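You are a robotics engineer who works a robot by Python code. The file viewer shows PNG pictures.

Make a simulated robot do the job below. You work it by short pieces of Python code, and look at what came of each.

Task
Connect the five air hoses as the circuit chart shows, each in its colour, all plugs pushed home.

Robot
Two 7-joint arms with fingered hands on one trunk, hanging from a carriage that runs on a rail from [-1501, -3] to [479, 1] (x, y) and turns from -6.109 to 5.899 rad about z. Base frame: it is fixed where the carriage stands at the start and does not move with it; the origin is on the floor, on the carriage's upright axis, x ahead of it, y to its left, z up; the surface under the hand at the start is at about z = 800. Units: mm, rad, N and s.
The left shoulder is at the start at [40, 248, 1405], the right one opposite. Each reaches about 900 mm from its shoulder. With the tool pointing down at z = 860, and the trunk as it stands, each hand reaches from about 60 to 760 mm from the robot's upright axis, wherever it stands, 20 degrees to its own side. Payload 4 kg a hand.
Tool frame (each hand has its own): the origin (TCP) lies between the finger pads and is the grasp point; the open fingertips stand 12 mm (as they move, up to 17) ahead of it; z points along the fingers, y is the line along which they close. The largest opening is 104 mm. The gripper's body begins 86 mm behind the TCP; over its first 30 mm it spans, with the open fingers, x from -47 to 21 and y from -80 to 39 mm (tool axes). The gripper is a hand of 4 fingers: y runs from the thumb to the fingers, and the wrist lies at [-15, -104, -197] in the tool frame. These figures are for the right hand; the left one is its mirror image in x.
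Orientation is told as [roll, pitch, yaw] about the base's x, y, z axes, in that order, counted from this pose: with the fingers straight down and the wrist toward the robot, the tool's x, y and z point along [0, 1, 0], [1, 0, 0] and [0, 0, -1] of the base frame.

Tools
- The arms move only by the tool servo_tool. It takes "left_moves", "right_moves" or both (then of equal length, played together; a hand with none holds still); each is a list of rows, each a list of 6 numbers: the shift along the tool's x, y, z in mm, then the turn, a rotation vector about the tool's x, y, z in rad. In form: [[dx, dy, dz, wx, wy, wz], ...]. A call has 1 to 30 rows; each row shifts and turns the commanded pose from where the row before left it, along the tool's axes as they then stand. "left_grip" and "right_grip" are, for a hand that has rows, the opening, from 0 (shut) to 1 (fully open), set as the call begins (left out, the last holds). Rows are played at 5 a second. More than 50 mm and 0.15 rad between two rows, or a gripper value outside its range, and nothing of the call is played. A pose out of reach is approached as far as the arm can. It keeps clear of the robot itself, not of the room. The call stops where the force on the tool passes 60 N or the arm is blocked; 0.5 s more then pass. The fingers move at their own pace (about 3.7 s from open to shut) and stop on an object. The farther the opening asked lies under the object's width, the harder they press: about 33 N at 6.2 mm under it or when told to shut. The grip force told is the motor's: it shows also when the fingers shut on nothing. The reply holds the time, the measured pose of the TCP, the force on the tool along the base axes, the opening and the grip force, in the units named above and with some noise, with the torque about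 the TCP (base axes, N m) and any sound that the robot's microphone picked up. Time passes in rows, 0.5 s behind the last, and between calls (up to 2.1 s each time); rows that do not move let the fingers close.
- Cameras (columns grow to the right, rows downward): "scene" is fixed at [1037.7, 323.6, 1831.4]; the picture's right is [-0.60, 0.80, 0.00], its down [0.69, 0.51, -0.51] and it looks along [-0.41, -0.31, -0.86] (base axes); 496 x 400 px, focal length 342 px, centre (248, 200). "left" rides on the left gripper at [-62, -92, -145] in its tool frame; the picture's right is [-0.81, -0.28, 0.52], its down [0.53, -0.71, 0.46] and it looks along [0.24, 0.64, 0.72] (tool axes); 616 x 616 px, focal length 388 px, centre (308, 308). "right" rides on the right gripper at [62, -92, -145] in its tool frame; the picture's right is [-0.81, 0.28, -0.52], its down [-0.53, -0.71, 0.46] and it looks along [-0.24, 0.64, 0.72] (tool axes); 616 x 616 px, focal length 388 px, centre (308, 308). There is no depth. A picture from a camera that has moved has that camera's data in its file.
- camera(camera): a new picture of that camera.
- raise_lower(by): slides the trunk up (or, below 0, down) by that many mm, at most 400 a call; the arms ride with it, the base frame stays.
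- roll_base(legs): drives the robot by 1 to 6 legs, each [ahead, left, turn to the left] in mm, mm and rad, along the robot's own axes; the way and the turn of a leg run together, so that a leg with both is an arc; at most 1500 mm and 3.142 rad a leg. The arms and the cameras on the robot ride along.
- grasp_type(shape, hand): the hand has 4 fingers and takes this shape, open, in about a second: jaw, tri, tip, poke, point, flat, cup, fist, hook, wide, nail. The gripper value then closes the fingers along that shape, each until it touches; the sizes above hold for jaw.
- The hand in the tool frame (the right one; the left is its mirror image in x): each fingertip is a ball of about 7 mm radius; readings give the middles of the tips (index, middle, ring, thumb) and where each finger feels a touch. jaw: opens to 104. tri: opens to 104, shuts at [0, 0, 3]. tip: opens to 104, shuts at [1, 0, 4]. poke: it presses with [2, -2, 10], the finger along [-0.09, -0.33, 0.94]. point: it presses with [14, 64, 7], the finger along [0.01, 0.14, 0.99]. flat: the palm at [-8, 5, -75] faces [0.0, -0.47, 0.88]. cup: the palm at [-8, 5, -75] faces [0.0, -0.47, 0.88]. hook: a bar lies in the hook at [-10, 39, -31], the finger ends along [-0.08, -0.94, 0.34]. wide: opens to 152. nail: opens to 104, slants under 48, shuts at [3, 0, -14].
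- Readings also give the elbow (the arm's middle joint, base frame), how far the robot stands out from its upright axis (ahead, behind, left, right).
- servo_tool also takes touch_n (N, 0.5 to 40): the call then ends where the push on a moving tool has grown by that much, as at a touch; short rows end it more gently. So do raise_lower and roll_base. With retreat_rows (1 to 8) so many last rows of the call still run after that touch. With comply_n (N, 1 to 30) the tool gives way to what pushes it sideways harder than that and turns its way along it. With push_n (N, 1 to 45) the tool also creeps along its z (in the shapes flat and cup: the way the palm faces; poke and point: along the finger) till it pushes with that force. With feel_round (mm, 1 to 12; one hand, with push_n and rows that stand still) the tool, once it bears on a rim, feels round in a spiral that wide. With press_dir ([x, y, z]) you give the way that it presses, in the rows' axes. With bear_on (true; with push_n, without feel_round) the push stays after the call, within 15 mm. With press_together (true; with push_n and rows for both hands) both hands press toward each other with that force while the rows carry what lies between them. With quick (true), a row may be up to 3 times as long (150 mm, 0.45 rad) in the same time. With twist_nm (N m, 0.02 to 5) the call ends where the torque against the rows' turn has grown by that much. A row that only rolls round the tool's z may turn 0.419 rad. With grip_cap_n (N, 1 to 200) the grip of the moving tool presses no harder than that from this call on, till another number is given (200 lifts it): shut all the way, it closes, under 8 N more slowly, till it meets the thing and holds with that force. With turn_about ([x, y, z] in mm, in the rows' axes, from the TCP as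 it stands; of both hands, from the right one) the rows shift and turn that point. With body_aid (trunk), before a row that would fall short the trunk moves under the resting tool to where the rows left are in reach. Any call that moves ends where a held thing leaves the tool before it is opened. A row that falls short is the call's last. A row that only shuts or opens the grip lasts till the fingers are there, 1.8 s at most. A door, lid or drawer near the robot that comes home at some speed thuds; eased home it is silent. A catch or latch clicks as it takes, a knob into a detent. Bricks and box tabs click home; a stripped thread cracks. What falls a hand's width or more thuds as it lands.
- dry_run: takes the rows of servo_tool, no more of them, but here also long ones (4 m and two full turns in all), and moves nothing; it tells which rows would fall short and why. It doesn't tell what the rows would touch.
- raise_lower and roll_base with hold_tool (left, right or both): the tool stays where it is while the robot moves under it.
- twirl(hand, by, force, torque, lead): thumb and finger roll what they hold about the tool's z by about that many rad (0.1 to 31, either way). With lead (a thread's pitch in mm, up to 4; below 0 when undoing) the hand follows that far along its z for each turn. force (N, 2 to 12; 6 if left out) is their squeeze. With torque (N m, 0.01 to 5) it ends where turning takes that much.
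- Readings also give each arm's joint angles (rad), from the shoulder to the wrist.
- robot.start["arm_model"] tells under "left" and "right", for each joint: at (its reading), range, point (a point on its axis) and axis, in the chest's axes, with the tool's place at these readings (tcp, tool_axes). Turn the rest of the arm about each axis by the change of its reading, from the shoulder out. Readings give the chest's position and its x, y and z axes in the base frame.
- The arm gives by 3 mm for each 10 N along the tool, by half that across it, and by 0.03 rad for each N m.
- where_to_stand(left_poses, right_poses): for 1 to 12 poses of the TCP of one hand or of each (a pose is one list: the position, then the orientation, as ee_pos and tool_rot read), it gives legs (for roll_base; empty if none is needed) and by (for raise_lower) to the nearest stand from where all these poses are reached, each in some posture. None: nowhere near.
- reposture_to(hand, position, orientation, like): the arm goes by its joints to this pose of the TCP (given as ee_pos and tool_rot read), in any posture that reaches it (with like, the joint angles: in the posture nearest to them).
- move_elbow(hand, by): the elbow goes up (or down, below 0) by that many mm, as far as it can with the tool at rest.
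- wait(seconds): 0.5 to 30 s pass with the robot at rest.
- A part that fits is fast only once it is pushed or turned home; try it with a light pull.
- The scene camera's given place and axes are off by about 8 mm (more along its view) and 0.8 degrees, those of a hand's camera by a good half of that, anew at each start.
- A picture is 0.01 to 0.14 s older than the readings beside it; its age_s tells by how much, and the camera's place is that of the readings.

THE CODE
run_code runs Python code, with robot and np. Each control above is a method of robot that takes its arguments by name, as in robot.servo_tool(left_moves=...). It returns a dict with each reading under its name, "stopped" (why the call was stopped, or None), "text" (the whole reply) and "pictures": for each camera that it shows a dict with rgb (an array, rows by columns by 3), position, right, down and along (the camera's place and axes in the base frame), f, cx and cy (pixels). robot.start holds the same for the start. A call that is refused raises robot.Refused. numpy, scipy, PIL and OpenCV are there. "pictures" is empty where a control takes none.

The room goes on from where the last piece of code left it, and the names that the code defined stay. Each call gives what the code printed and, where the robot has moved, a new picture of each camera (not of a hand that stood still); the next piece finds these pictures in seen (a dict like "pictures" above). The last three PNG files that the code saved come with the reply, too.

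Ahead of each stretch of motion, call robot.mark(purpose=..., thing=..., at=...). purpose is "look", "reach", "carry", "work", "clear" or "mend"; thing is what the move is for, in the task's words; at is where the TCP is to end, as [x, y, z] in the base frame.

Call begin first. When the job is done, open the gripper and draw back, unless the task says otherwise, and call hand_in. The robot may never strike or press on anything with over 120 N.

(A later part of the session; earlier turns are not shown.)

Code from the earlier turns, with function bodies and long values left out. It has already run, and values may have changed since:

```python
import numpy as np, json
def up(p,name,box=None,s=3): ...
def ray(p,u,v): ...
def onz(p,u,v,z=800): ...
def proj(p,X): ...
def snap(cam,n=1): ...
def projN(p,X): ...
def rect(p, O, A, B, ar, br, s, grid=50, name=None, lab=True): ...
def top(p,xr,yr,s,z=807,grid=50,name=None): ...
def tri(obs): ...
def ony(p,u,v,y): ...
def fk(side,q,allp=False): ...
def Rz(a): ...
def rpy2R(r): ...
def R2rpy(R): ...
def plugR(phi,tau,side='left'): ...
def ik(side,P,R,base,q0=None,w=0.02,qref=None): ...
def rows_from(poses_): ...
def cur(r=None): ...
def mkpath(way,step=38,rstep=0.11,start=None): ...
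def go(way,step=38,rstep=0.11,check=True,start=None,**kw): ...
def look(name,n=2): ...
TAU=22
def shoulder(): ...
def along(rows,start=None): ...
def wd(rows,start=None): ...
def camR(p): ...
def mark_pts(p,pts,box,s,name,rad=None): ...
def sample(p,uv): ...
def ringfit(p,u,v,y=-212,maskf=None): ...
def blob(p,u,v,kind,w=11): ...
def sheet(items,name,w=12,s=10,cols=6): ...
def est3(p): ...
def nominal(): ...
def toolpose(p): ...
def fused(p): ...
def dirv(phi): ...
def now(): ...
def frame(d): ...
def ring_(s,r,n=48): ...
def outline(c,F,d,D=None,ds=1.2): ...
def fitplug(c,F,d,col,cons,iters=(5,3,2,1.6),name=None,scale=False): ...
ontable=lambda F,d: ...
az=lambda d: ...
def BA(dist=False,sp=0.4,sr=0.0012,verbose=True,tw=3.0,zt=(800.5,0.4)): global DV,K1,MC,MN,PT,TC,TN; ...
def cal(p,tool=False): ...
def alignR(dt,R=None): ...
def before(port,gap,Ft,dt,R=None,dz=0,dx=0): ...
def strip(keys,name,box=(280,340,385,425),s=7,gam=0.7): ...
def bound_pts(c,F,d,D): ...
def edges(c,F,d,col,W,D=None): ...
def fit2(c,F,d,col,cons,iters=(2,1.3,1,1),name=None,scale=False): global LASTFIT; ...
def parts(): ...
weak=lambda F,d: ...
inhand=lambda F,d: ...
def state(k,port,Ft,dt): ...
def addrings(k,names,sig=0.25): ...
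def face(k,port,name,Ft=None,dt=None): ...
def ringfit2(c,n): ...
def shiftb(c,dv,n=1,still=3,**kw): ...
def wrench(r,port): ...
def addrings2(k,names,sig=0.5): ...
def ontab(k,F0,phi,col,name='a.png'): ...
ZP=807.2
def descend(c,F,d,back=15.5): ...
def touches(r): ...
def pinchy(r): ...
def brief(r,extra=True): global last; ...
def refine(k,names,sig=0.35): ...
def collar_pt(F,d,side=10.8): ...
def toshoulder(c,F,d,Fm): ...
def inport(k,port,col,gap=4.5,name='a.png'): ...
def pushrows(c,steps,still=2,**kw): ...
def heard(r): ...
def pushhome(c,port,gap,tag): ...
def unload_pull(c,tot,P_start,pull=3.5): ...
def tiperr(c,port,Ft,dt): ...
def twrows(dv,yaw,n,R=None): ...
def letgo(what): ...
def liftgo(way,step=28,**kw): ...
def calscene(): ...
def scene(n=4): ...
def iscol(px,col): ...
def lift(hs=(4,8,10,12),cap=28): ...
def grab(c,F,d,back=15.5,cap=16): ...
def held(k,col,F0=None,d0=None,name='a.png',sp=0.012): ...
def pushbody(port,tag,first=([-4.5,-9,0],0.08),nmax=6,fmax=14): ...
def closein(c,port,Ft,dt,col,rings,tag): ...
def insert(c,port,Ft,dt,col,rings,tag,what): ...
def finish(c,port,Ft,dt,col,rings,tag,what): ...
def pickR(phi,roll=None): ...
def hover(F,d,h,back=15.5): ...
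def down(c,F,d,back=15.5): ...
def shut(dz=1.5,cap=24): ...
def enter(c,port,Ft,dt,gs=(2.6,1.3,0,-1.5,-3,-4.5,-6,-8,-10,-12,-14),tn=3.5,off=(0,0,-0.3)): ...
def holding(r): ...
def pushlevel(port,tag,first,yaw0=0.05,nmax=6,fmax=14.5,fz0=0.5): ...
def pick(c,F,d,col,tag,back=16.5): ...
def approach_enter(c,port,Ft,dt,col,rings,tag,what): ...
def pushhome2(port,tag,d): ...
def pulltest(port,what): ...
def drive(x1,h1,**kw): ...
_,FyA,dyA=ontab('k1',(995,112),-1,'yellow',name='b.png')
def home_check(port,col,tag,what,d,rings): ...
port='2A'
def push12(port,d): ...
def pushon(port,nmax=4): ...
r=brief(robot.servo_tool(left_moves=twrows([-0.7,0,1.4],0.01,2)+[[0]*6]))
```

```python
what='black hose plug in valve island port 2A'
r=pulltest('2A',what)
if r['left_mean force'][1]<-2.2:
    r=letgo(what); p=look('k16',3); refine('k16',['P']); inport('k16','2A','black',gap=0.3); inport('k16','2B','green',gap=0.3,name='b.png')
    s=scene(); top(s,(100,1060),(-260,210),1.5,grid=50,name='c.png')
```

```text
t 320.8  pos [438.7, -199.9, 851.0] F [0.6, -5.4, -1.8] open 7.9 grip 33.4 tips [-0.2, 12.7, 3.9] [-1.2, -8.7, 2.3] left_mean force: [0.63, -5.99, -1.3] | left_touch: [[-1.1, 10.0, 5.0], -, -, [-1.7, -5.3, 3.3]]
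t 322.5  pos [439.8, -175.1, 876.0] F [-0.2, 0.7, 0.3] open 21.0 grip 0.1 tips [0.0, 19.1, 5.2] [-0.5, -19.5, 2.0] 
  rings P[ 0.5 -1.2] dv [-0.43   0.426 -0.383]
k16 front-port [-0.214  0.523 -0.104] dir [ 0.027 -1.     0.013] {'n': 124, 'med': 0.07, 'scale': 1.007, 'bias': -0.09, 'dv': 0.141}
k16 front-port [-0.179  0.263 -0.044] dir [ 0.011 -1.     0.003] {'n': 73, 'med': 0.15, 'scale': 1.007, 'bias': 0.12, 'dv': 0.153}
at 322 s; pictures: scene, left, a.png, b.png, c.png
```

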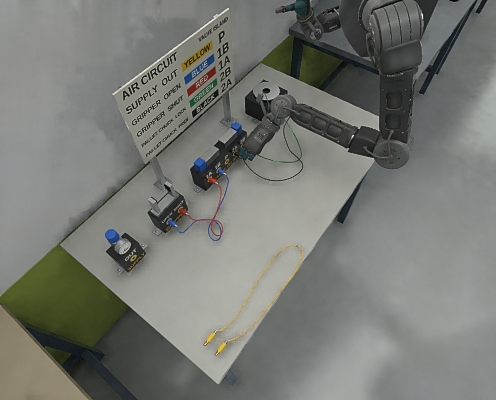

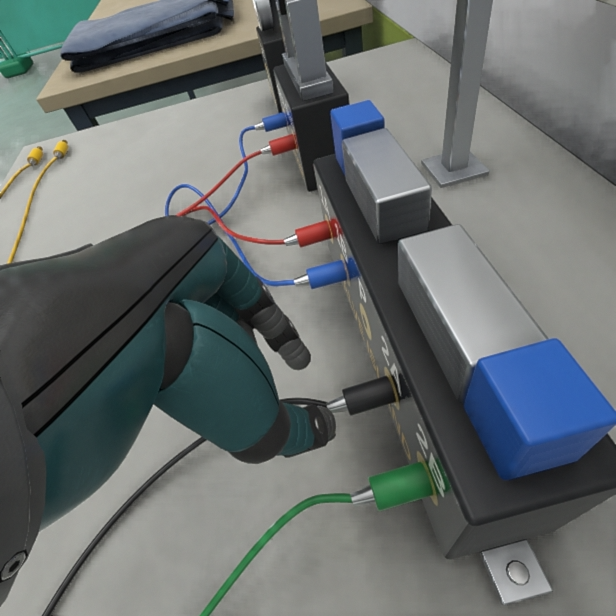

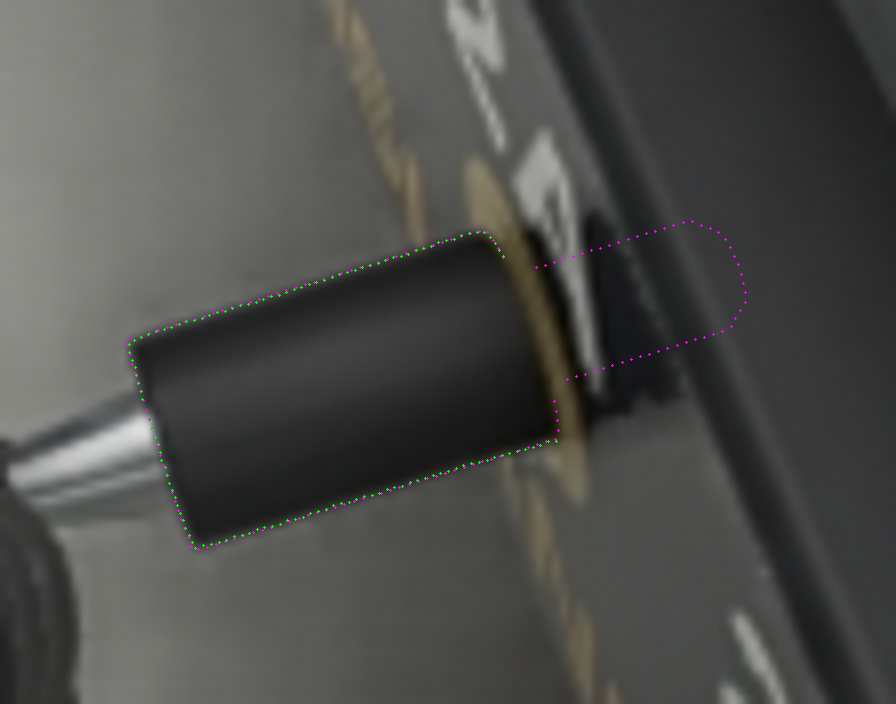

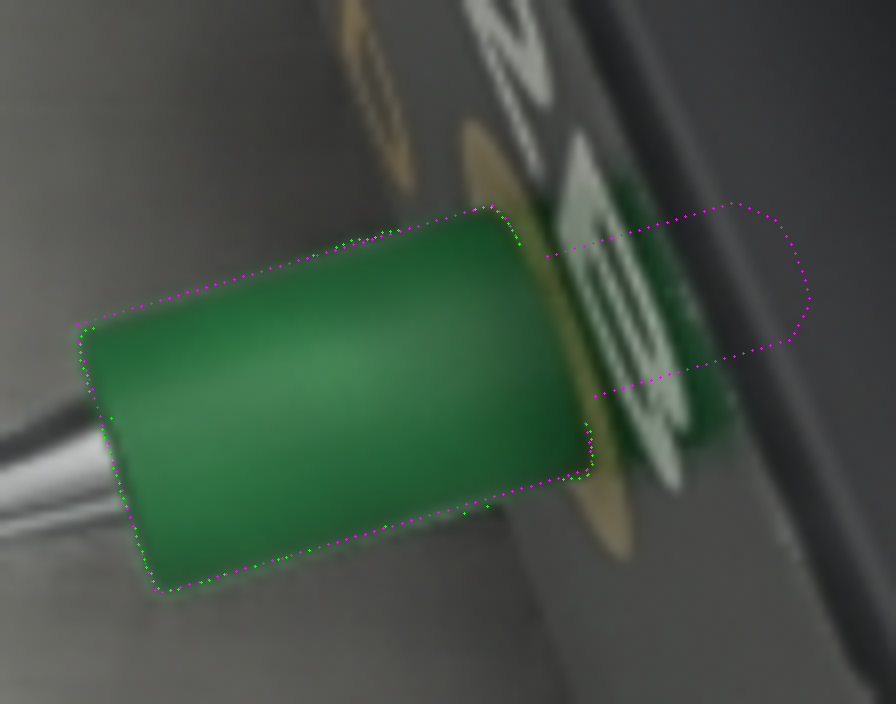

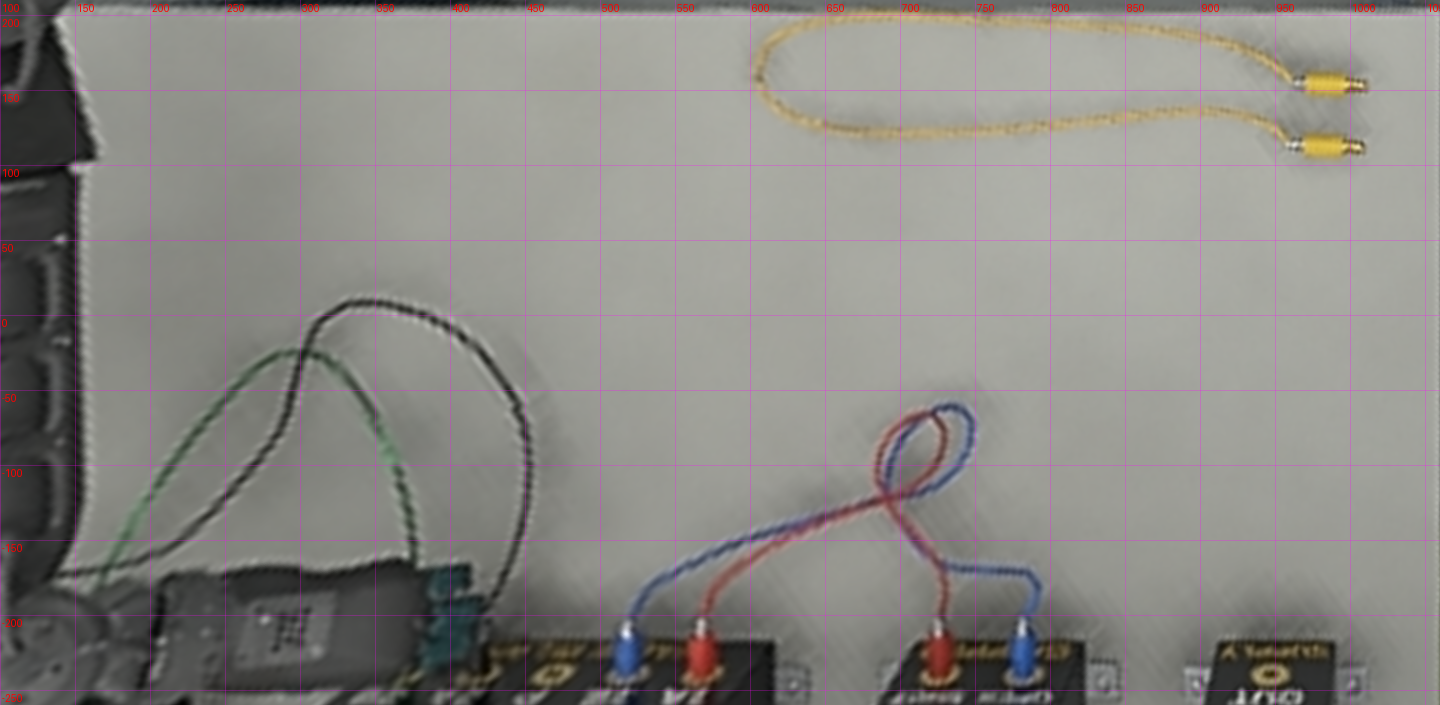

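```python
F=FyA.copy(); d=dyA.copy(); H=hover(F,d,24)
robot.mark(purpose="reach",thing="first plug of the yellow hose",at=hover(F,d,0)[0].tolist())
r=go([([500,-115,884],plugR(-75,TAU)),([660,15,884],plugR(-42,TAU))],start=now())
r=drive(152,-0.87)
r=go([([930,92,868],plugR(-10,TAU)),H],start=now())
p=look('y1',3); c,F,d=ontab('y1',F[:2],az(d),'yellow')
```

```text
t 324.9  pos [660.4, 14.4, 882.0] F [0.6, -0.1, -0.2] open 21.0 grip 0.0 tips [0.0, 19.1, 5.2] [-0.5, -19.5, 2.0] 
t 326.8  pos [796.5, 15.9, 883.9] F [0.4, 0.0, -0.5] open 21.0 grip 0.0 tips [0.0, 19.1, 5.2] [-0.5, -19.5, 2.0] 
[154.2, -3.0, -0.874] [151.8, 1.1, 1343.2] [169.4, -304.6, 1216.5] [-0.3, -0.4, -0.4]
t 328.9  pos [975.1, 114.2, 835.1] F [-0.1, -0.6, 0.5] open 21.0 grip 0.1 tips [0.0, 19.1, 5.2] [-0.5, -19.5, 2.0] 
y1 [993.232 113.886 807.2  ] -2.7 {'n': 129, 'med': 0.16, 'scale': 1.011, 'bias': 0.34, 'dv': 0.049}
at 329 s; pictures: scene, right, left, a.png
```

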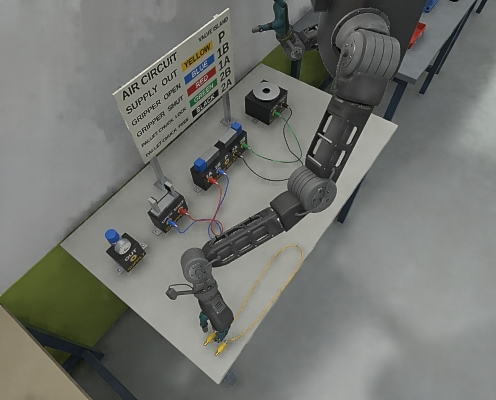

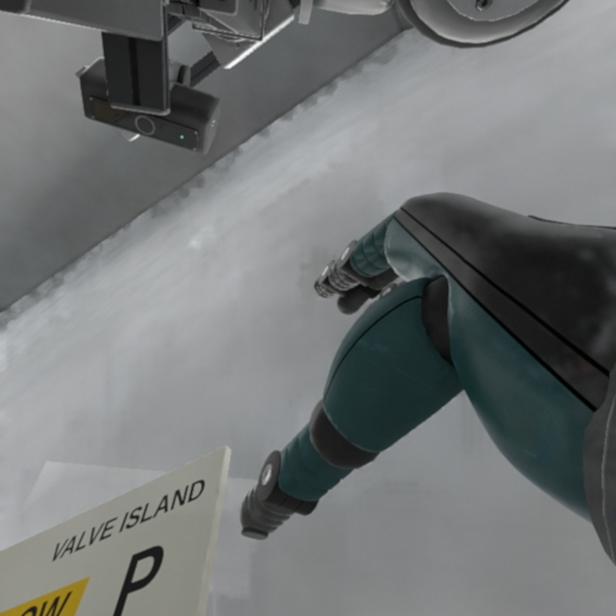

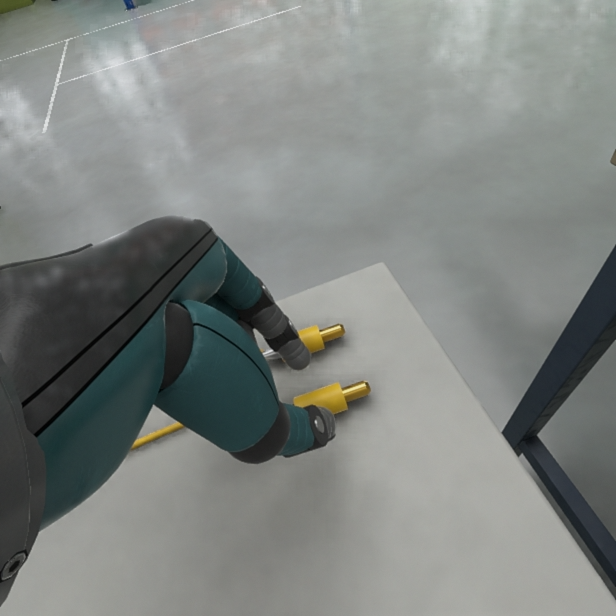

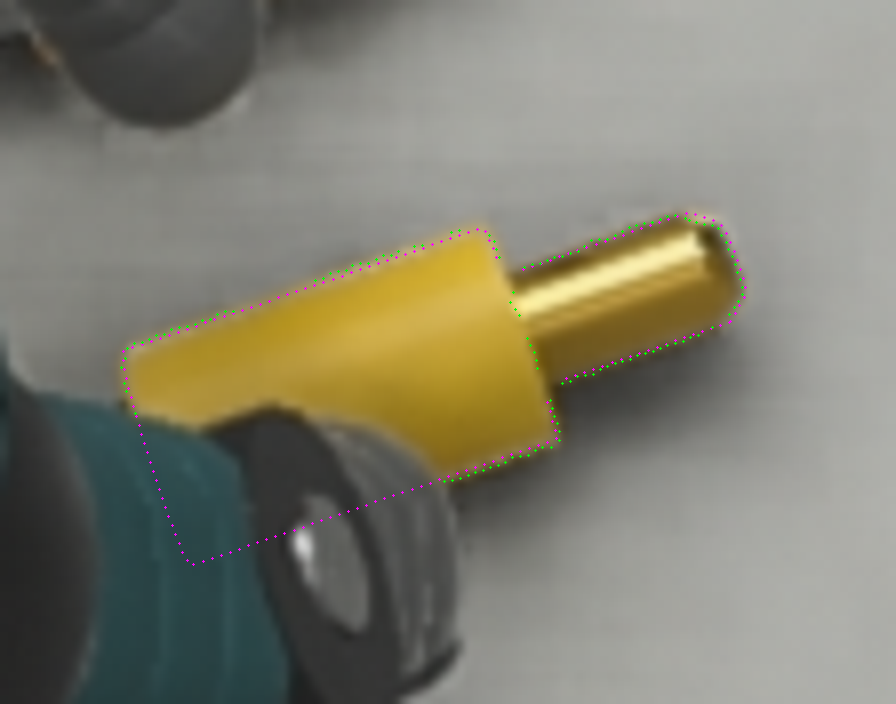

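```python
def pick(c,F,d,col,tag,back=16.5):
    r=down(c,F,d,back); assert r['left_ee_pos'][2]<815.5
    r=shut(3.2,24); t=r['left_fingertips']
    if abs(t[0][0]-t[3][0])>4 or not holding(r): print('poor pinch'); return None
    r=lift(cap=12); look(tag,3)
    if not holding(r): print('lost'); return None
    return held(tag,col,sp=0.005,name='b.png')
Ft,dt=pick(c,F,d,'yellow','y2',back=16.5)
port='P'; B=before(PT[port],16,Ft,dt)
robot.mark(purpose="carry",thing="yellow hose plug to valve island port P",at=B[0].tolist())
r=go([([900,55,860],plugR(-35,TAU)),([745,15,868],plugR(-72,TAU)),([575,-40,866],plugR(-90,TAU)),([497,-118,857],plugR(-90,TAU)),B],step=30,start=now())
p=look('y3',3); refine('y3',['P']); Ft,dt=held('y3','yellow',Ft,dt,sp=0.005); c=state('y3',port,Ft,dt)
```

```text
t 330.8 STOP stopped in row 7 (left hand): the force on the tool changed by as much as was asked; the commanded pose now li pos [974.5, 114.2, 813.1] F [0.2, 1.2, 0.4] open 23.4 grip 0.0 tips [0.2, 17.4, 3.4] [-0.5, -19.5, 2.0] 
t 332.2  pos [976.2, 114.4, 811.7] F [-0.3, 0.7, 2.9] open 8.3 grip 24.0 tips [-1.4, 12.0, 4.6] [0.3, -11.3, 3.7] left_mean force: [-0.3, 0.96, 3.77] | left_touch: [[-0.8, 8.8, 4.2], -, -, [-0.8, -6.1, 3.6]]
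t 333.5  pos [974.1, 113.1, 844.6] F [0.3, 0.3, -0.6] open 8.5 grip 5.6 tips [-0.4, 13.7, 4.0] [0.0, -11.8, 2.9] left_touch: [[0.2, 8.7, 4.9], -, -, [0.1, -5.9, 4.2]]
y2 Ft [-14.458   0.829  13.124] dt [-0.924 -0.019  0.382] mid [-0.135  1.123  7.207] pitch 22.4 n 162 med 0.13 y0 1.17 scale at y0 1.002 bnd (11, -0.25)
t 339.4  pos [487.2, -168.5, 848.8] F [0.1, -0.2, -1.2] open 8.3 grip 5.1 tips [-1.1, 13.2, 3.9] [0.0, -11.8, 2.9] left_touch: [[0.0, 7.6, 5.4], -, -, [0.7, -6.5, 3.7]]
  rings P[-0.7  0.4] dv [ 0.008 -0.331  0.091]
y3 Ft [-14.756   0.343  12.556] dt [-0.926 -0.025  0.378] mid [-0.41  0.73  6.7 ] pitch 22.2 n 111 med 0.13 y0 0.62 scale at y0 0.998 bnd (5, -0.41)
  tip-port [-2.138 16.353 -1.264] front-port [-1.975 31.452 -1.313] dir [-0.011 -1.     0.003]
at 339 s; pictures: scene, left, b.png, a.png
```

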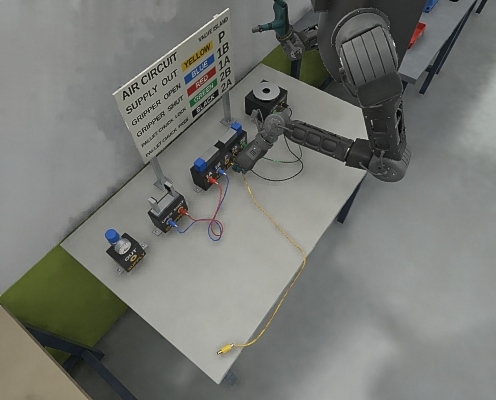

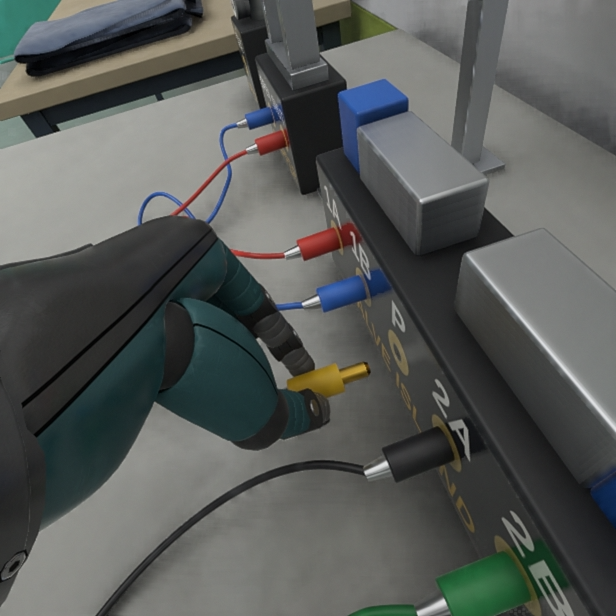

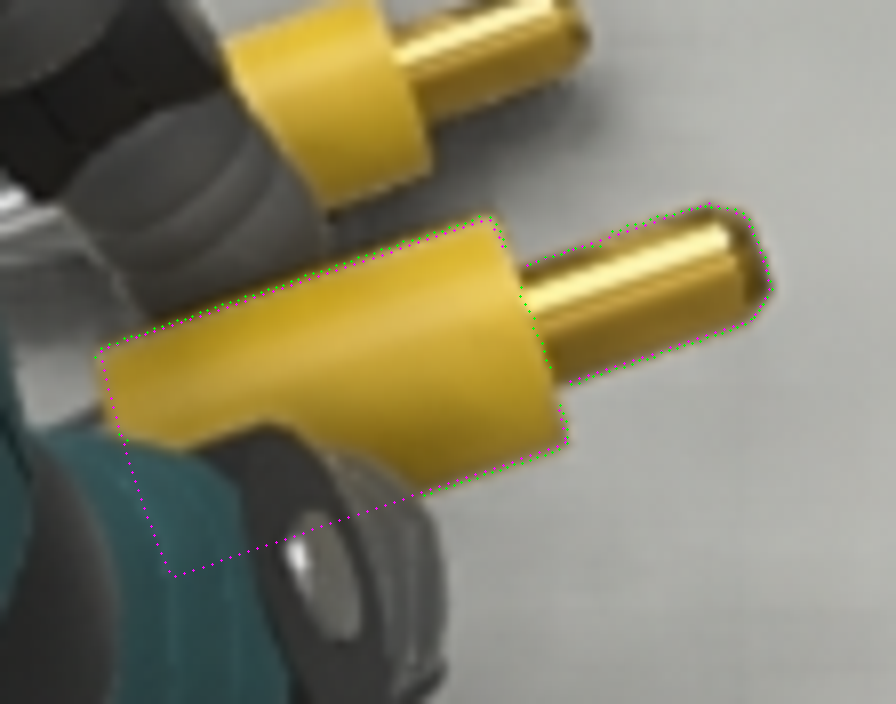

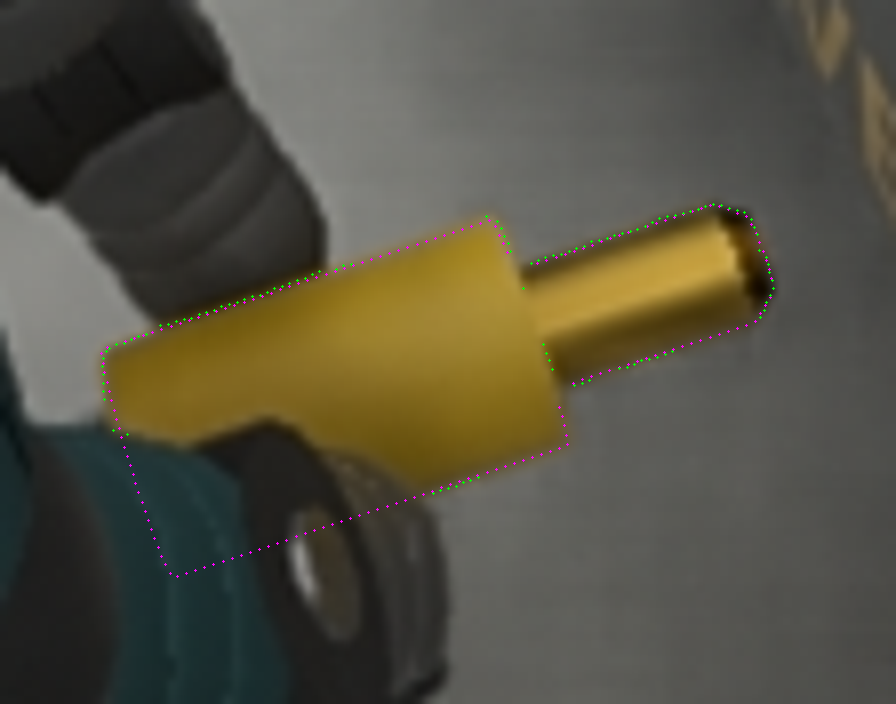

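```python
s=scene(); s_y3=s; top(s,(450,1060),(-220,300),2,grid=50,name='a.png'); top(s,(900,1040),(110,230),7,grid=10,name='b.png');
```

```text
at 339 s; pictures: a.png, b.png
```

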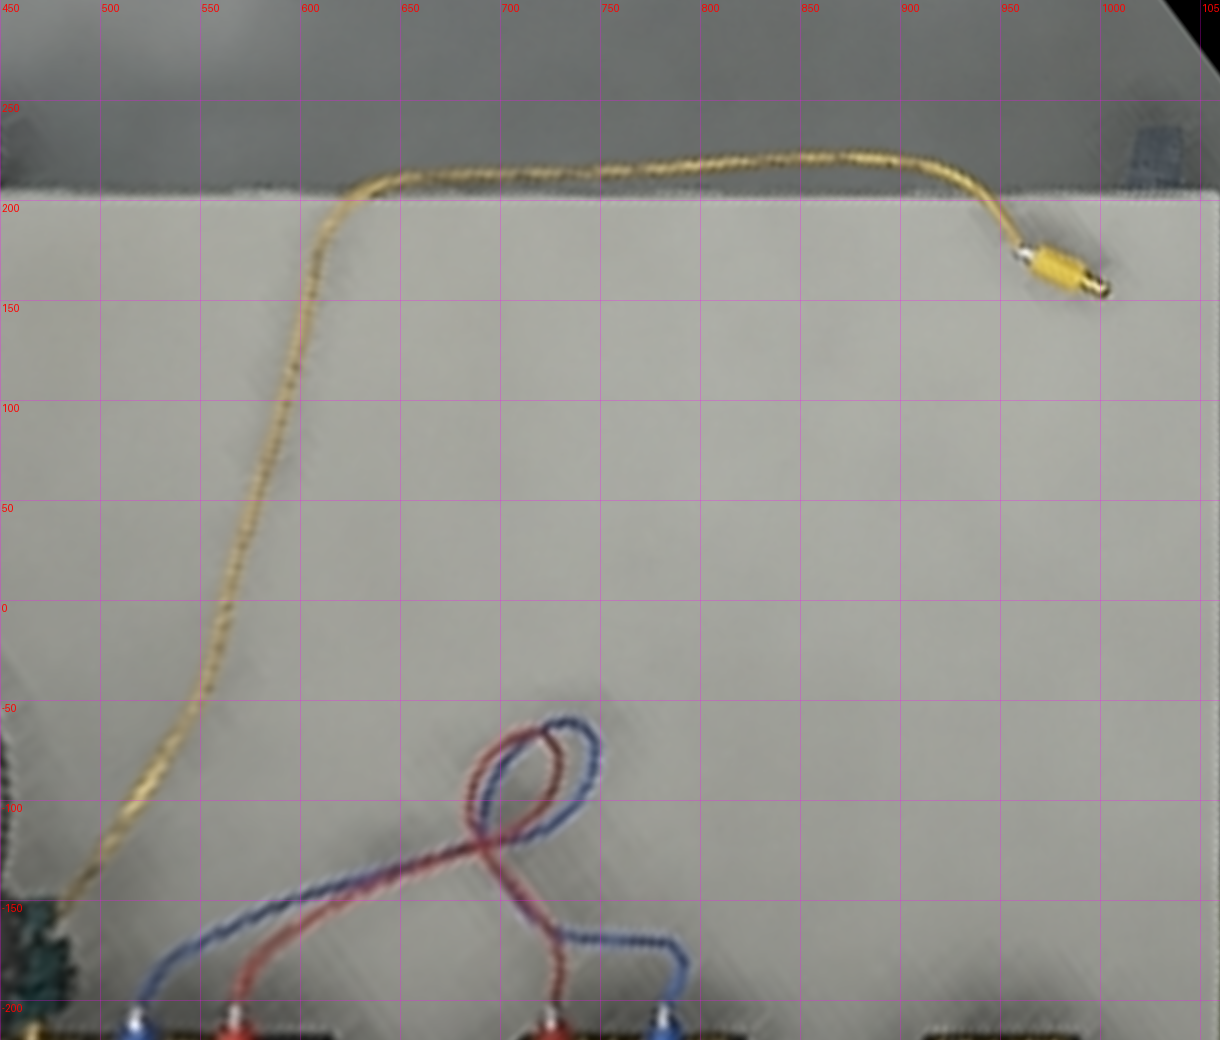

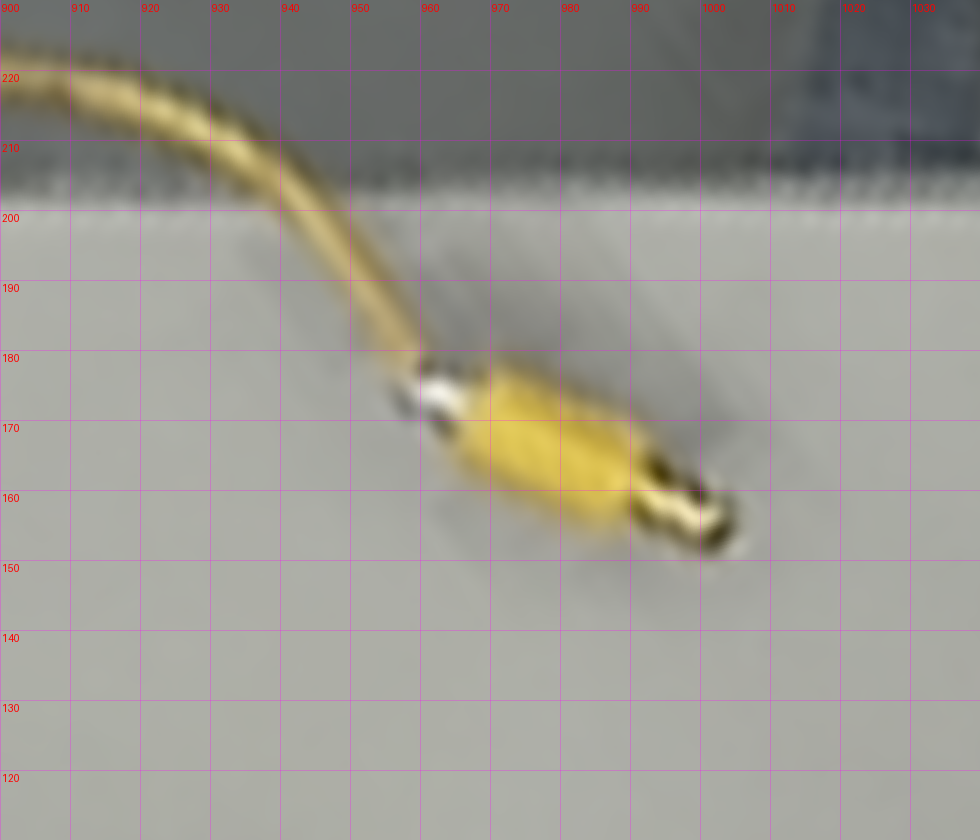

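```python
def approach_enter(c,port,Ft,dt,col,rings,tag,what):
    robot.mark(purpose="work",thing=what,at=before(PT[port],-15,Ft,dt)[0].tolist())
    r=go([before(PT[port],10,Ft,dt),before(PT[port],4.5,Ft,dt)],step=6,rstep=0.04,start=(c['P'],c['R'])); look(tag+'a',3)
    refine(tag+'a',rings+[port]); F1,d1=held(tag+'a',col,Ft,dt,name='b.png',sp=0.005)
    if np.linalg.norm(F1-Ft)<1.6: Ft=(Ft+F1)/2; dt=(dt+d1)/np.linalg.norm(dt+d1)
    else: Ft,dt=F1,d1
    c=state(tag+'a',port,Ft,dt)
    if np.abs(tiperr(c,port,Ft,dt)[[0,2]]).max()>2.4 or not holding(last): return c,Ft,dt
    r=enter(c,port,Ft,dt,off=(0,0,0),tn=3); look(tag+'b',3); refine(tag+'b',rings); Ft,dt=held(tag+'b',col,Ft,dt,name='c.png',sp=0.005); c=state(tag+'b',port,Ft,dt)
    return c,Ft,dt
c,Ft,dt=approach_enter(c,port,Ft,dt,'yellow',[],'y4','yellow hose plug into valve island port P')
```

```text
t 340.5  pos [488.9, -180.9, 849.3] F [0.8, -0.1, -1.3] open 8.3 grip 5.5 tips [-1.1, 13.2, 3.9] [0.0, -11.8, 2.9] left_touch: [[0.2, 8.0, 5.2], -, -, [-0.2, -6.1, 3.7]]
  rings P[ 1.2 -0.1] dv [ 0.162  0.541 -0.006]
y4a Ft [-15.097   0.301  12.248] dt [-0.927 -0.025  0.373] mid [-0.723  0.682  6.461] pitch 21.9 n 82 med 0.16 y0 0.82 scale at y0 1.003 bnd (5, 0.02)
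  tip-port [0.557 4.685 0.183] front-port [ 0.568 19.785  0.201] dir [-0.001 -1.    -0.001]
t 342.7 STOP stopped in row 9 (left hand): the force on the tool changed by as much as was asked; the commanded pose now li pos [489.6, -191.3, 848.9] F [0.1, 2.4, -0.5] open 9.8 grip 8.0 tips [-0.8, 12.2, 4.1] [0.0, -11.8, 2.9] left_touch: [[-0.9, 7.9, 4.1], -, -, [-0.1, -7.2, 4.2]]
  rings  dv [0. 0. 0.]
y4b Ft [-15.312  -0.608  11.287] dt [-0.928 -0.04   0.371] mid [-0.929  0.005  5.541] pitch 21.8 n 91 med 0.12 y0 0.27 scale at y0 1.011 bnd (5, -0.07)
  tip-port [-0.165 -5.126  0.98 ] front-port [-0.05   9.973  0.921] dir [-0.008 -1.     0.004]
at 343 s; pictures: scene, left, b.png, c.png
```

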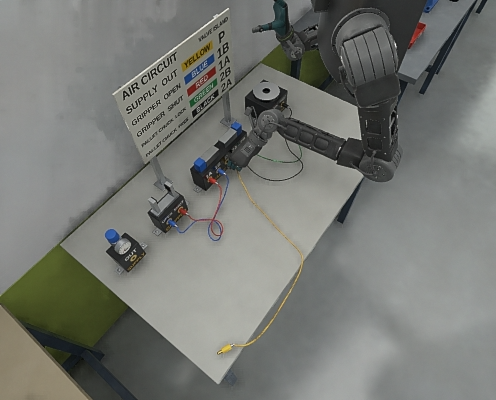

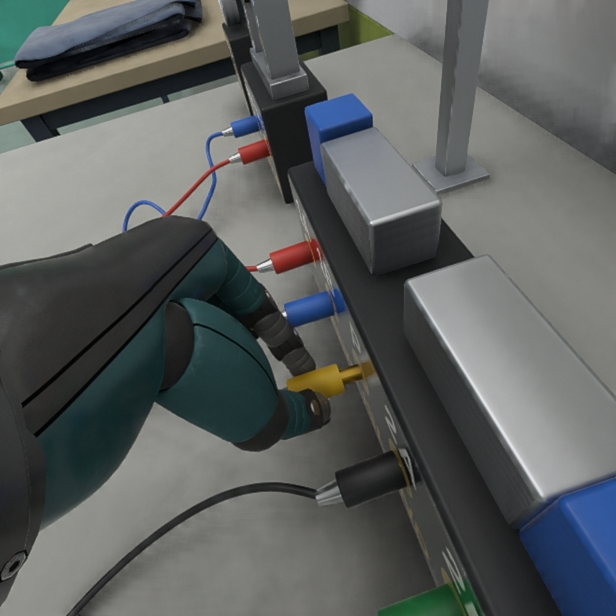

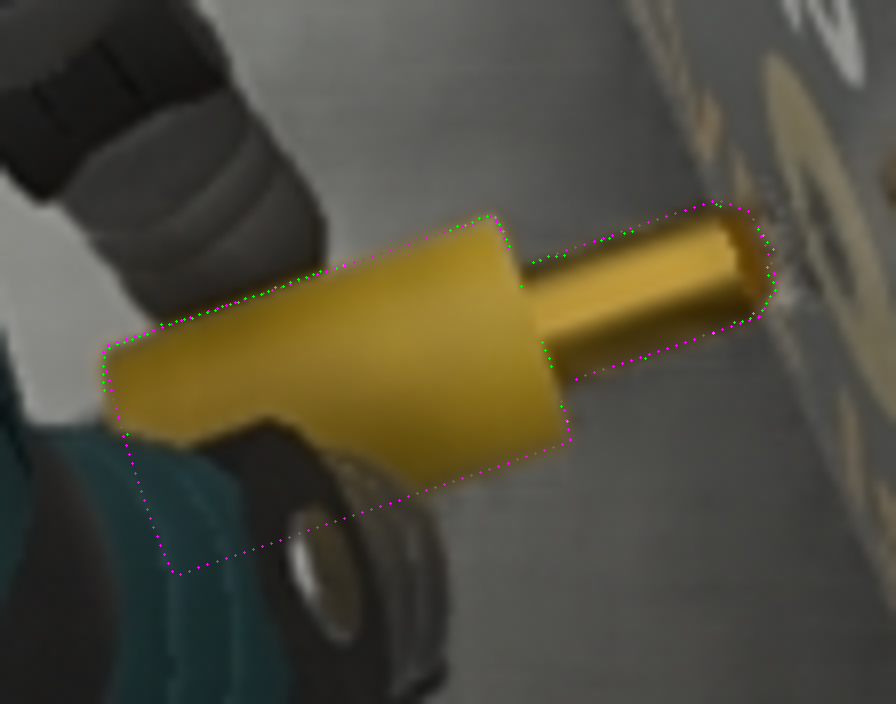

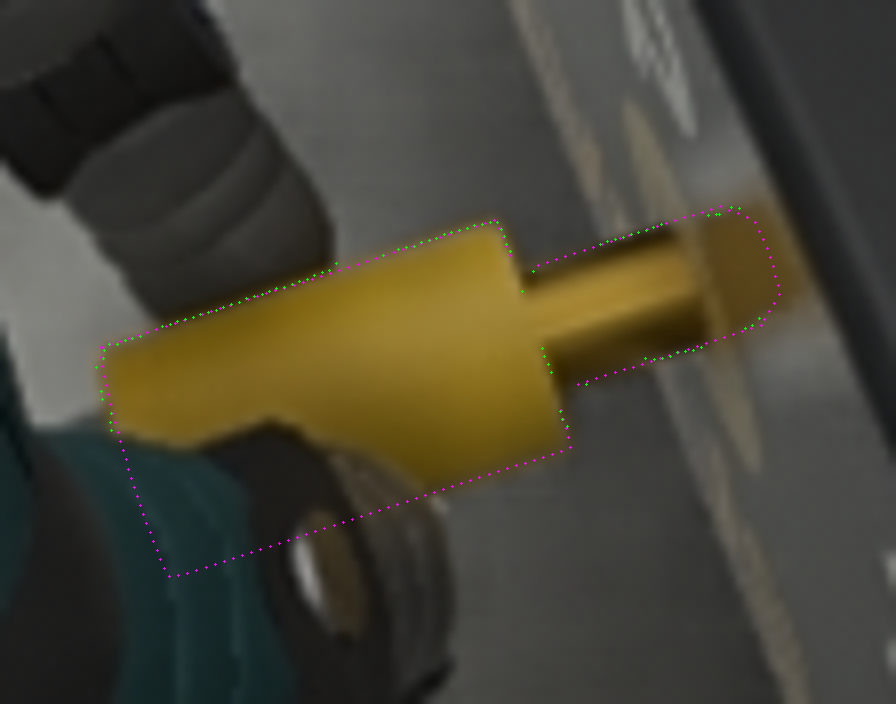

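```python
def push12(port,d,dz=(0.7,1.2)):
    yaw=float(np.clip(0.11-last['left_tool_rot'][2],0.05,0.12)); dx=-3.6+np.clip(28*d[0],-2,1)
    r=brief(robot.servo_tool(left_moves=twrows([dx*0.4,-6,dz[0]],yaw/2,3),left_grip=0,grip_cap_n=19)); Fm,M=wrench(r,port)
    if not holding(r) or heard(r): return r
    r=brief(robot.servo_tool(left_moves=twrows([dx*0.6,-7.5,dz[1]],yaw/2,4),left_grip=0,grip_cap_n=200)); Fm,M=wrench(r,port); print(now()[0])
    return r
r=push12(port,c['R']@dt)
if not heard(r) and holding(r) and r['left_contact_force'][2]<2.2: r=pushon(port,2)
```

```text
t 343.8  pos [487.8, -193.5, 850.8] F [-0.4, 2.4, -0.1] open 8.9 grip 19.0 tips [-2.2, 13.1, 3.7] [-0.9, -9.8, 3.3] left_touch: [[-2.0, 9.1, 5.4], -, -, [-0.9, -4.9, 4.3]]
    F [-0.4  2.4 -0.1] M about hole [ 0.021 -0.003  0.007]
t 345.1  pos [485.6, -198.1, 851.3] F [1.1, 9.6, 0.2] open 7.7 grip 32.9 tips [0.0, 13.9, 3.3] [1.9, -7.3, 1.7] left_touch: [[1.7, 10.5, 4.7], -, -, [2.1, -2.9, 3.1]]
    F [1.1 9.6 0.2] M about hole [ 0.008 -0.011 -0.028]
[ 486.374 -198.788  851.87 ]
t 345.9  pos [486.5, -198.3, 851.6] F [-0.3, 13.1, 1.9] open 8.0 grip 33.2 tips [1.0, 14.4, 3.5] [2.3, -6.0, 1.5] left_touch: [[1.3, 11.4, 5.1], -, -, [3.0, -3.0, 3.4]]
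    F [-0.3 13.1  1.9] M about hole [-0.007  0.004  0.026]
    [ 486.609 -199.1    851.436]
t 346.6  pos [485.9, -203.6, 852.0] F [-0.3, 10.7, 0.1] open 8.1 grip 33.1 tips [1.0, 14.4, 3.5] [1.0, -7.3, 1.2] left_touch: [[0.7, 10.9, 5.1], -, -, [0.9, -3.0, 2.7]] | heard: snap
    F [-0.3 10.7  0.1] M about hole [-0.03   0.038  0.025]
    [ 485.883 -203.517  852.263]
at 347 s; pictures: scene, left
```

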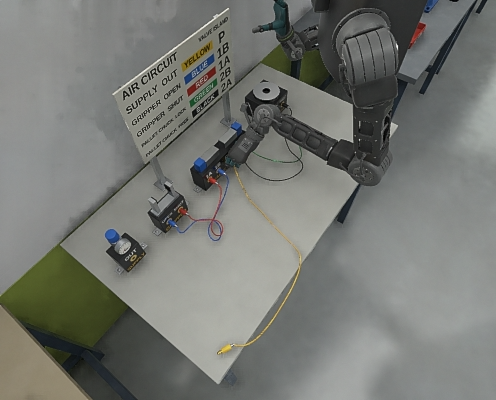

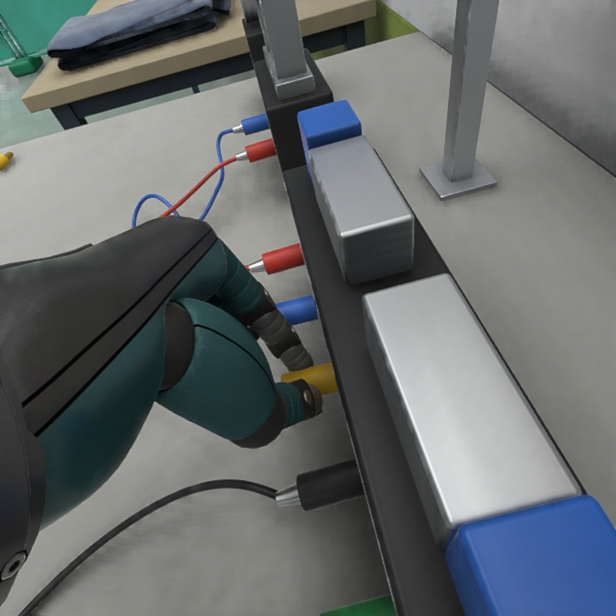

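```python
what='yellow hose plug in valve island port P'
r=pulltest('P',what)
if r['left_mean force'][1]<-2.2:
    r=letgo(what); p=look('y5',3); inport('y5','P','yellow',gap=0.3)
    for n,col in (('2A','black'),('1B','blue'),('1A','red')): inport('y5',n,col,gap=0.3,name=None)
    s=scene(); top(s,(900,1040),(110,230),7,grid=10,name='b.png')
```

```text
t 348.3  pos [485.4, -200.4, 850.8] F [-1.6, -4.8, -0.8] open 8.1 grip 32.8 tips [-0.5, 14.1, 3.9] [-2.8, -8.3, 1.7] left_mean force: [-2.08, -5.14, -0.31] | left_touch: [[-0.7, 10.1, 4.6], -, -, [-1.7, -3.4, 3.5]]
t 350.0  pos [491.0, -173.4, 876.0] F [-0.2, 0.8, 0.2] open 22.7 grip 0.1 tips [0.1, 19.0, 4.2] [0.2, -19.0, 2.9] 
y5 front-port [-0.757 -0.926 -0.362] dir [ 0.014 -1.     0.007] {'n': 62, 'med': 0.08, 'scale': 1.037, 'bias': 0.05, 'dv': 0.158}
y5 front-port [-1.086  0.435 -0.254] dir [ 0.021 -1.     0.004] {'n': 110, 'med': 0.14, 'scale': 1.003, 'bias': -0.22, 'dv': 0.164}
y5 front-port [-0.615  0.682 -0.446] dir [-0.011 -1.    -0.008] {'n': 82, 'med': 0.08, 'scale': 1.006, 'bias': 0.01, 'dv': 0.136}
y5 front-port [-0.764  0.213 -0.741] dir [ 0.016 -1.     0.016] {'n': 101, 'med': 0.07, 'scale': 1.001, 'bias': 0.03, 'dv': 0.122}
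at 350 s; pictures: scene, left, a.png, b.png
```

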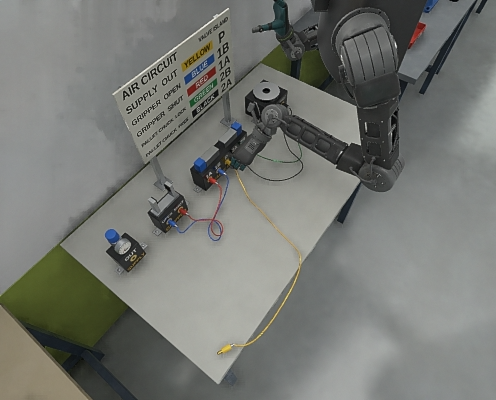

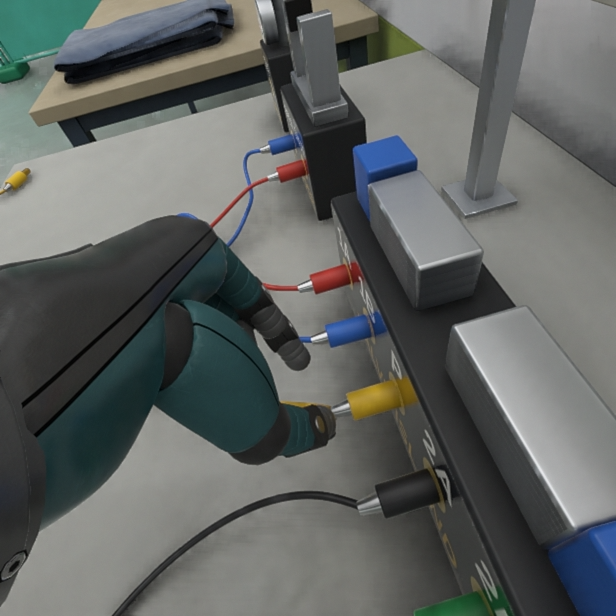

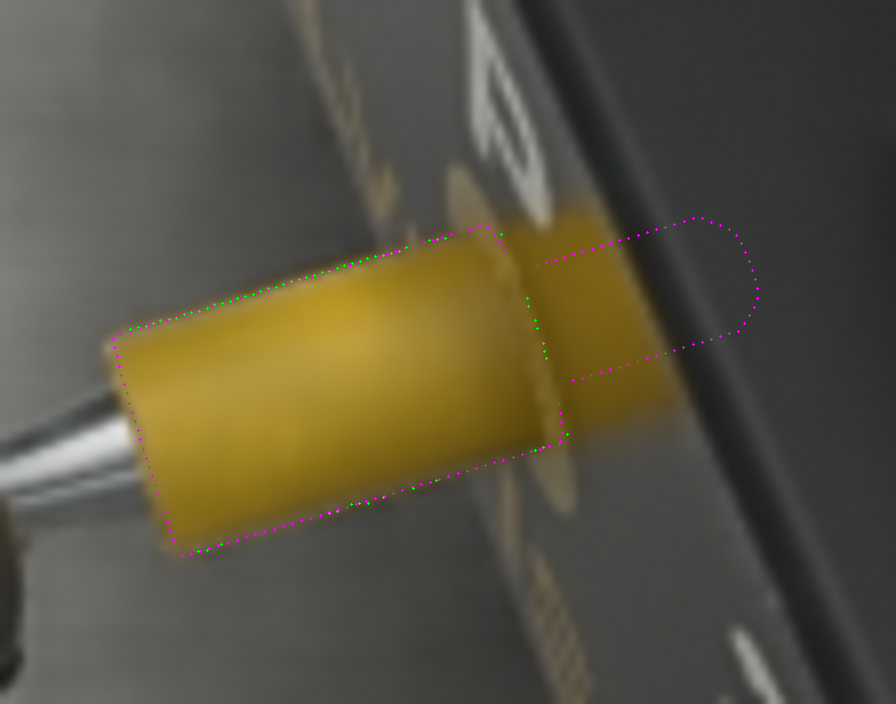

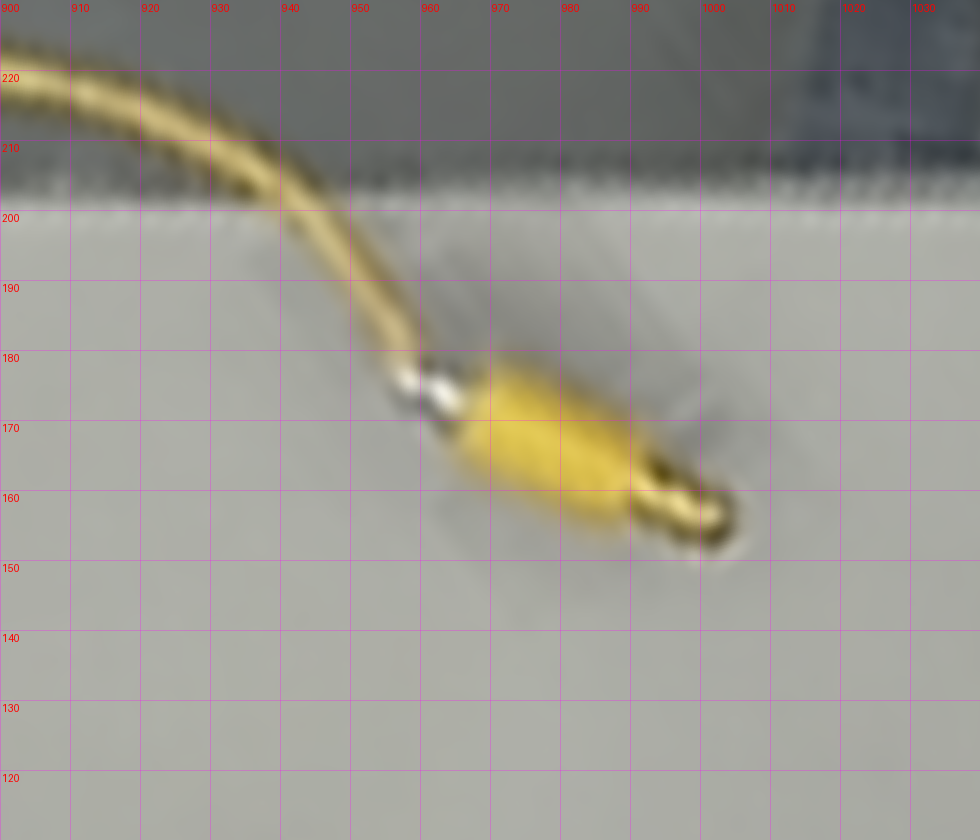

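```python
F=np.array([988.5,161.5,ZP]); d=dirv(-24); H=hover(F,d,24)
robot.mark(purpose="reach",thing="second plug of the yellow hose",at=hover(F,d,0)[0].tolist())
r=go([([560,-105,885],plugR(-82,TAU)),([760,50,882],plugR(-52,TAU)),([930,150,866],plugR(-29,TAU)),H],start=now())
p=look('y6',3); c,F,d=ontab('y6',F[:2],az(d),'yellow')
```

```text
t 354.2  pos [972.0, 169.5, 833.3] F [0.3, 0.1, 0.1] open 22.6 grip 0.1 tips [-0.3, 18.3, 3.9] [0.2, -19.0, 2.9] 
y6 [988.152 162.977 807.2  ] -25.5 {'n': 134, 'med': 0.21, 'scale': 0.994, 'bias': 0.41, 'dv': 0.045}
at 354 s; pictures: scene, left, a.png
```

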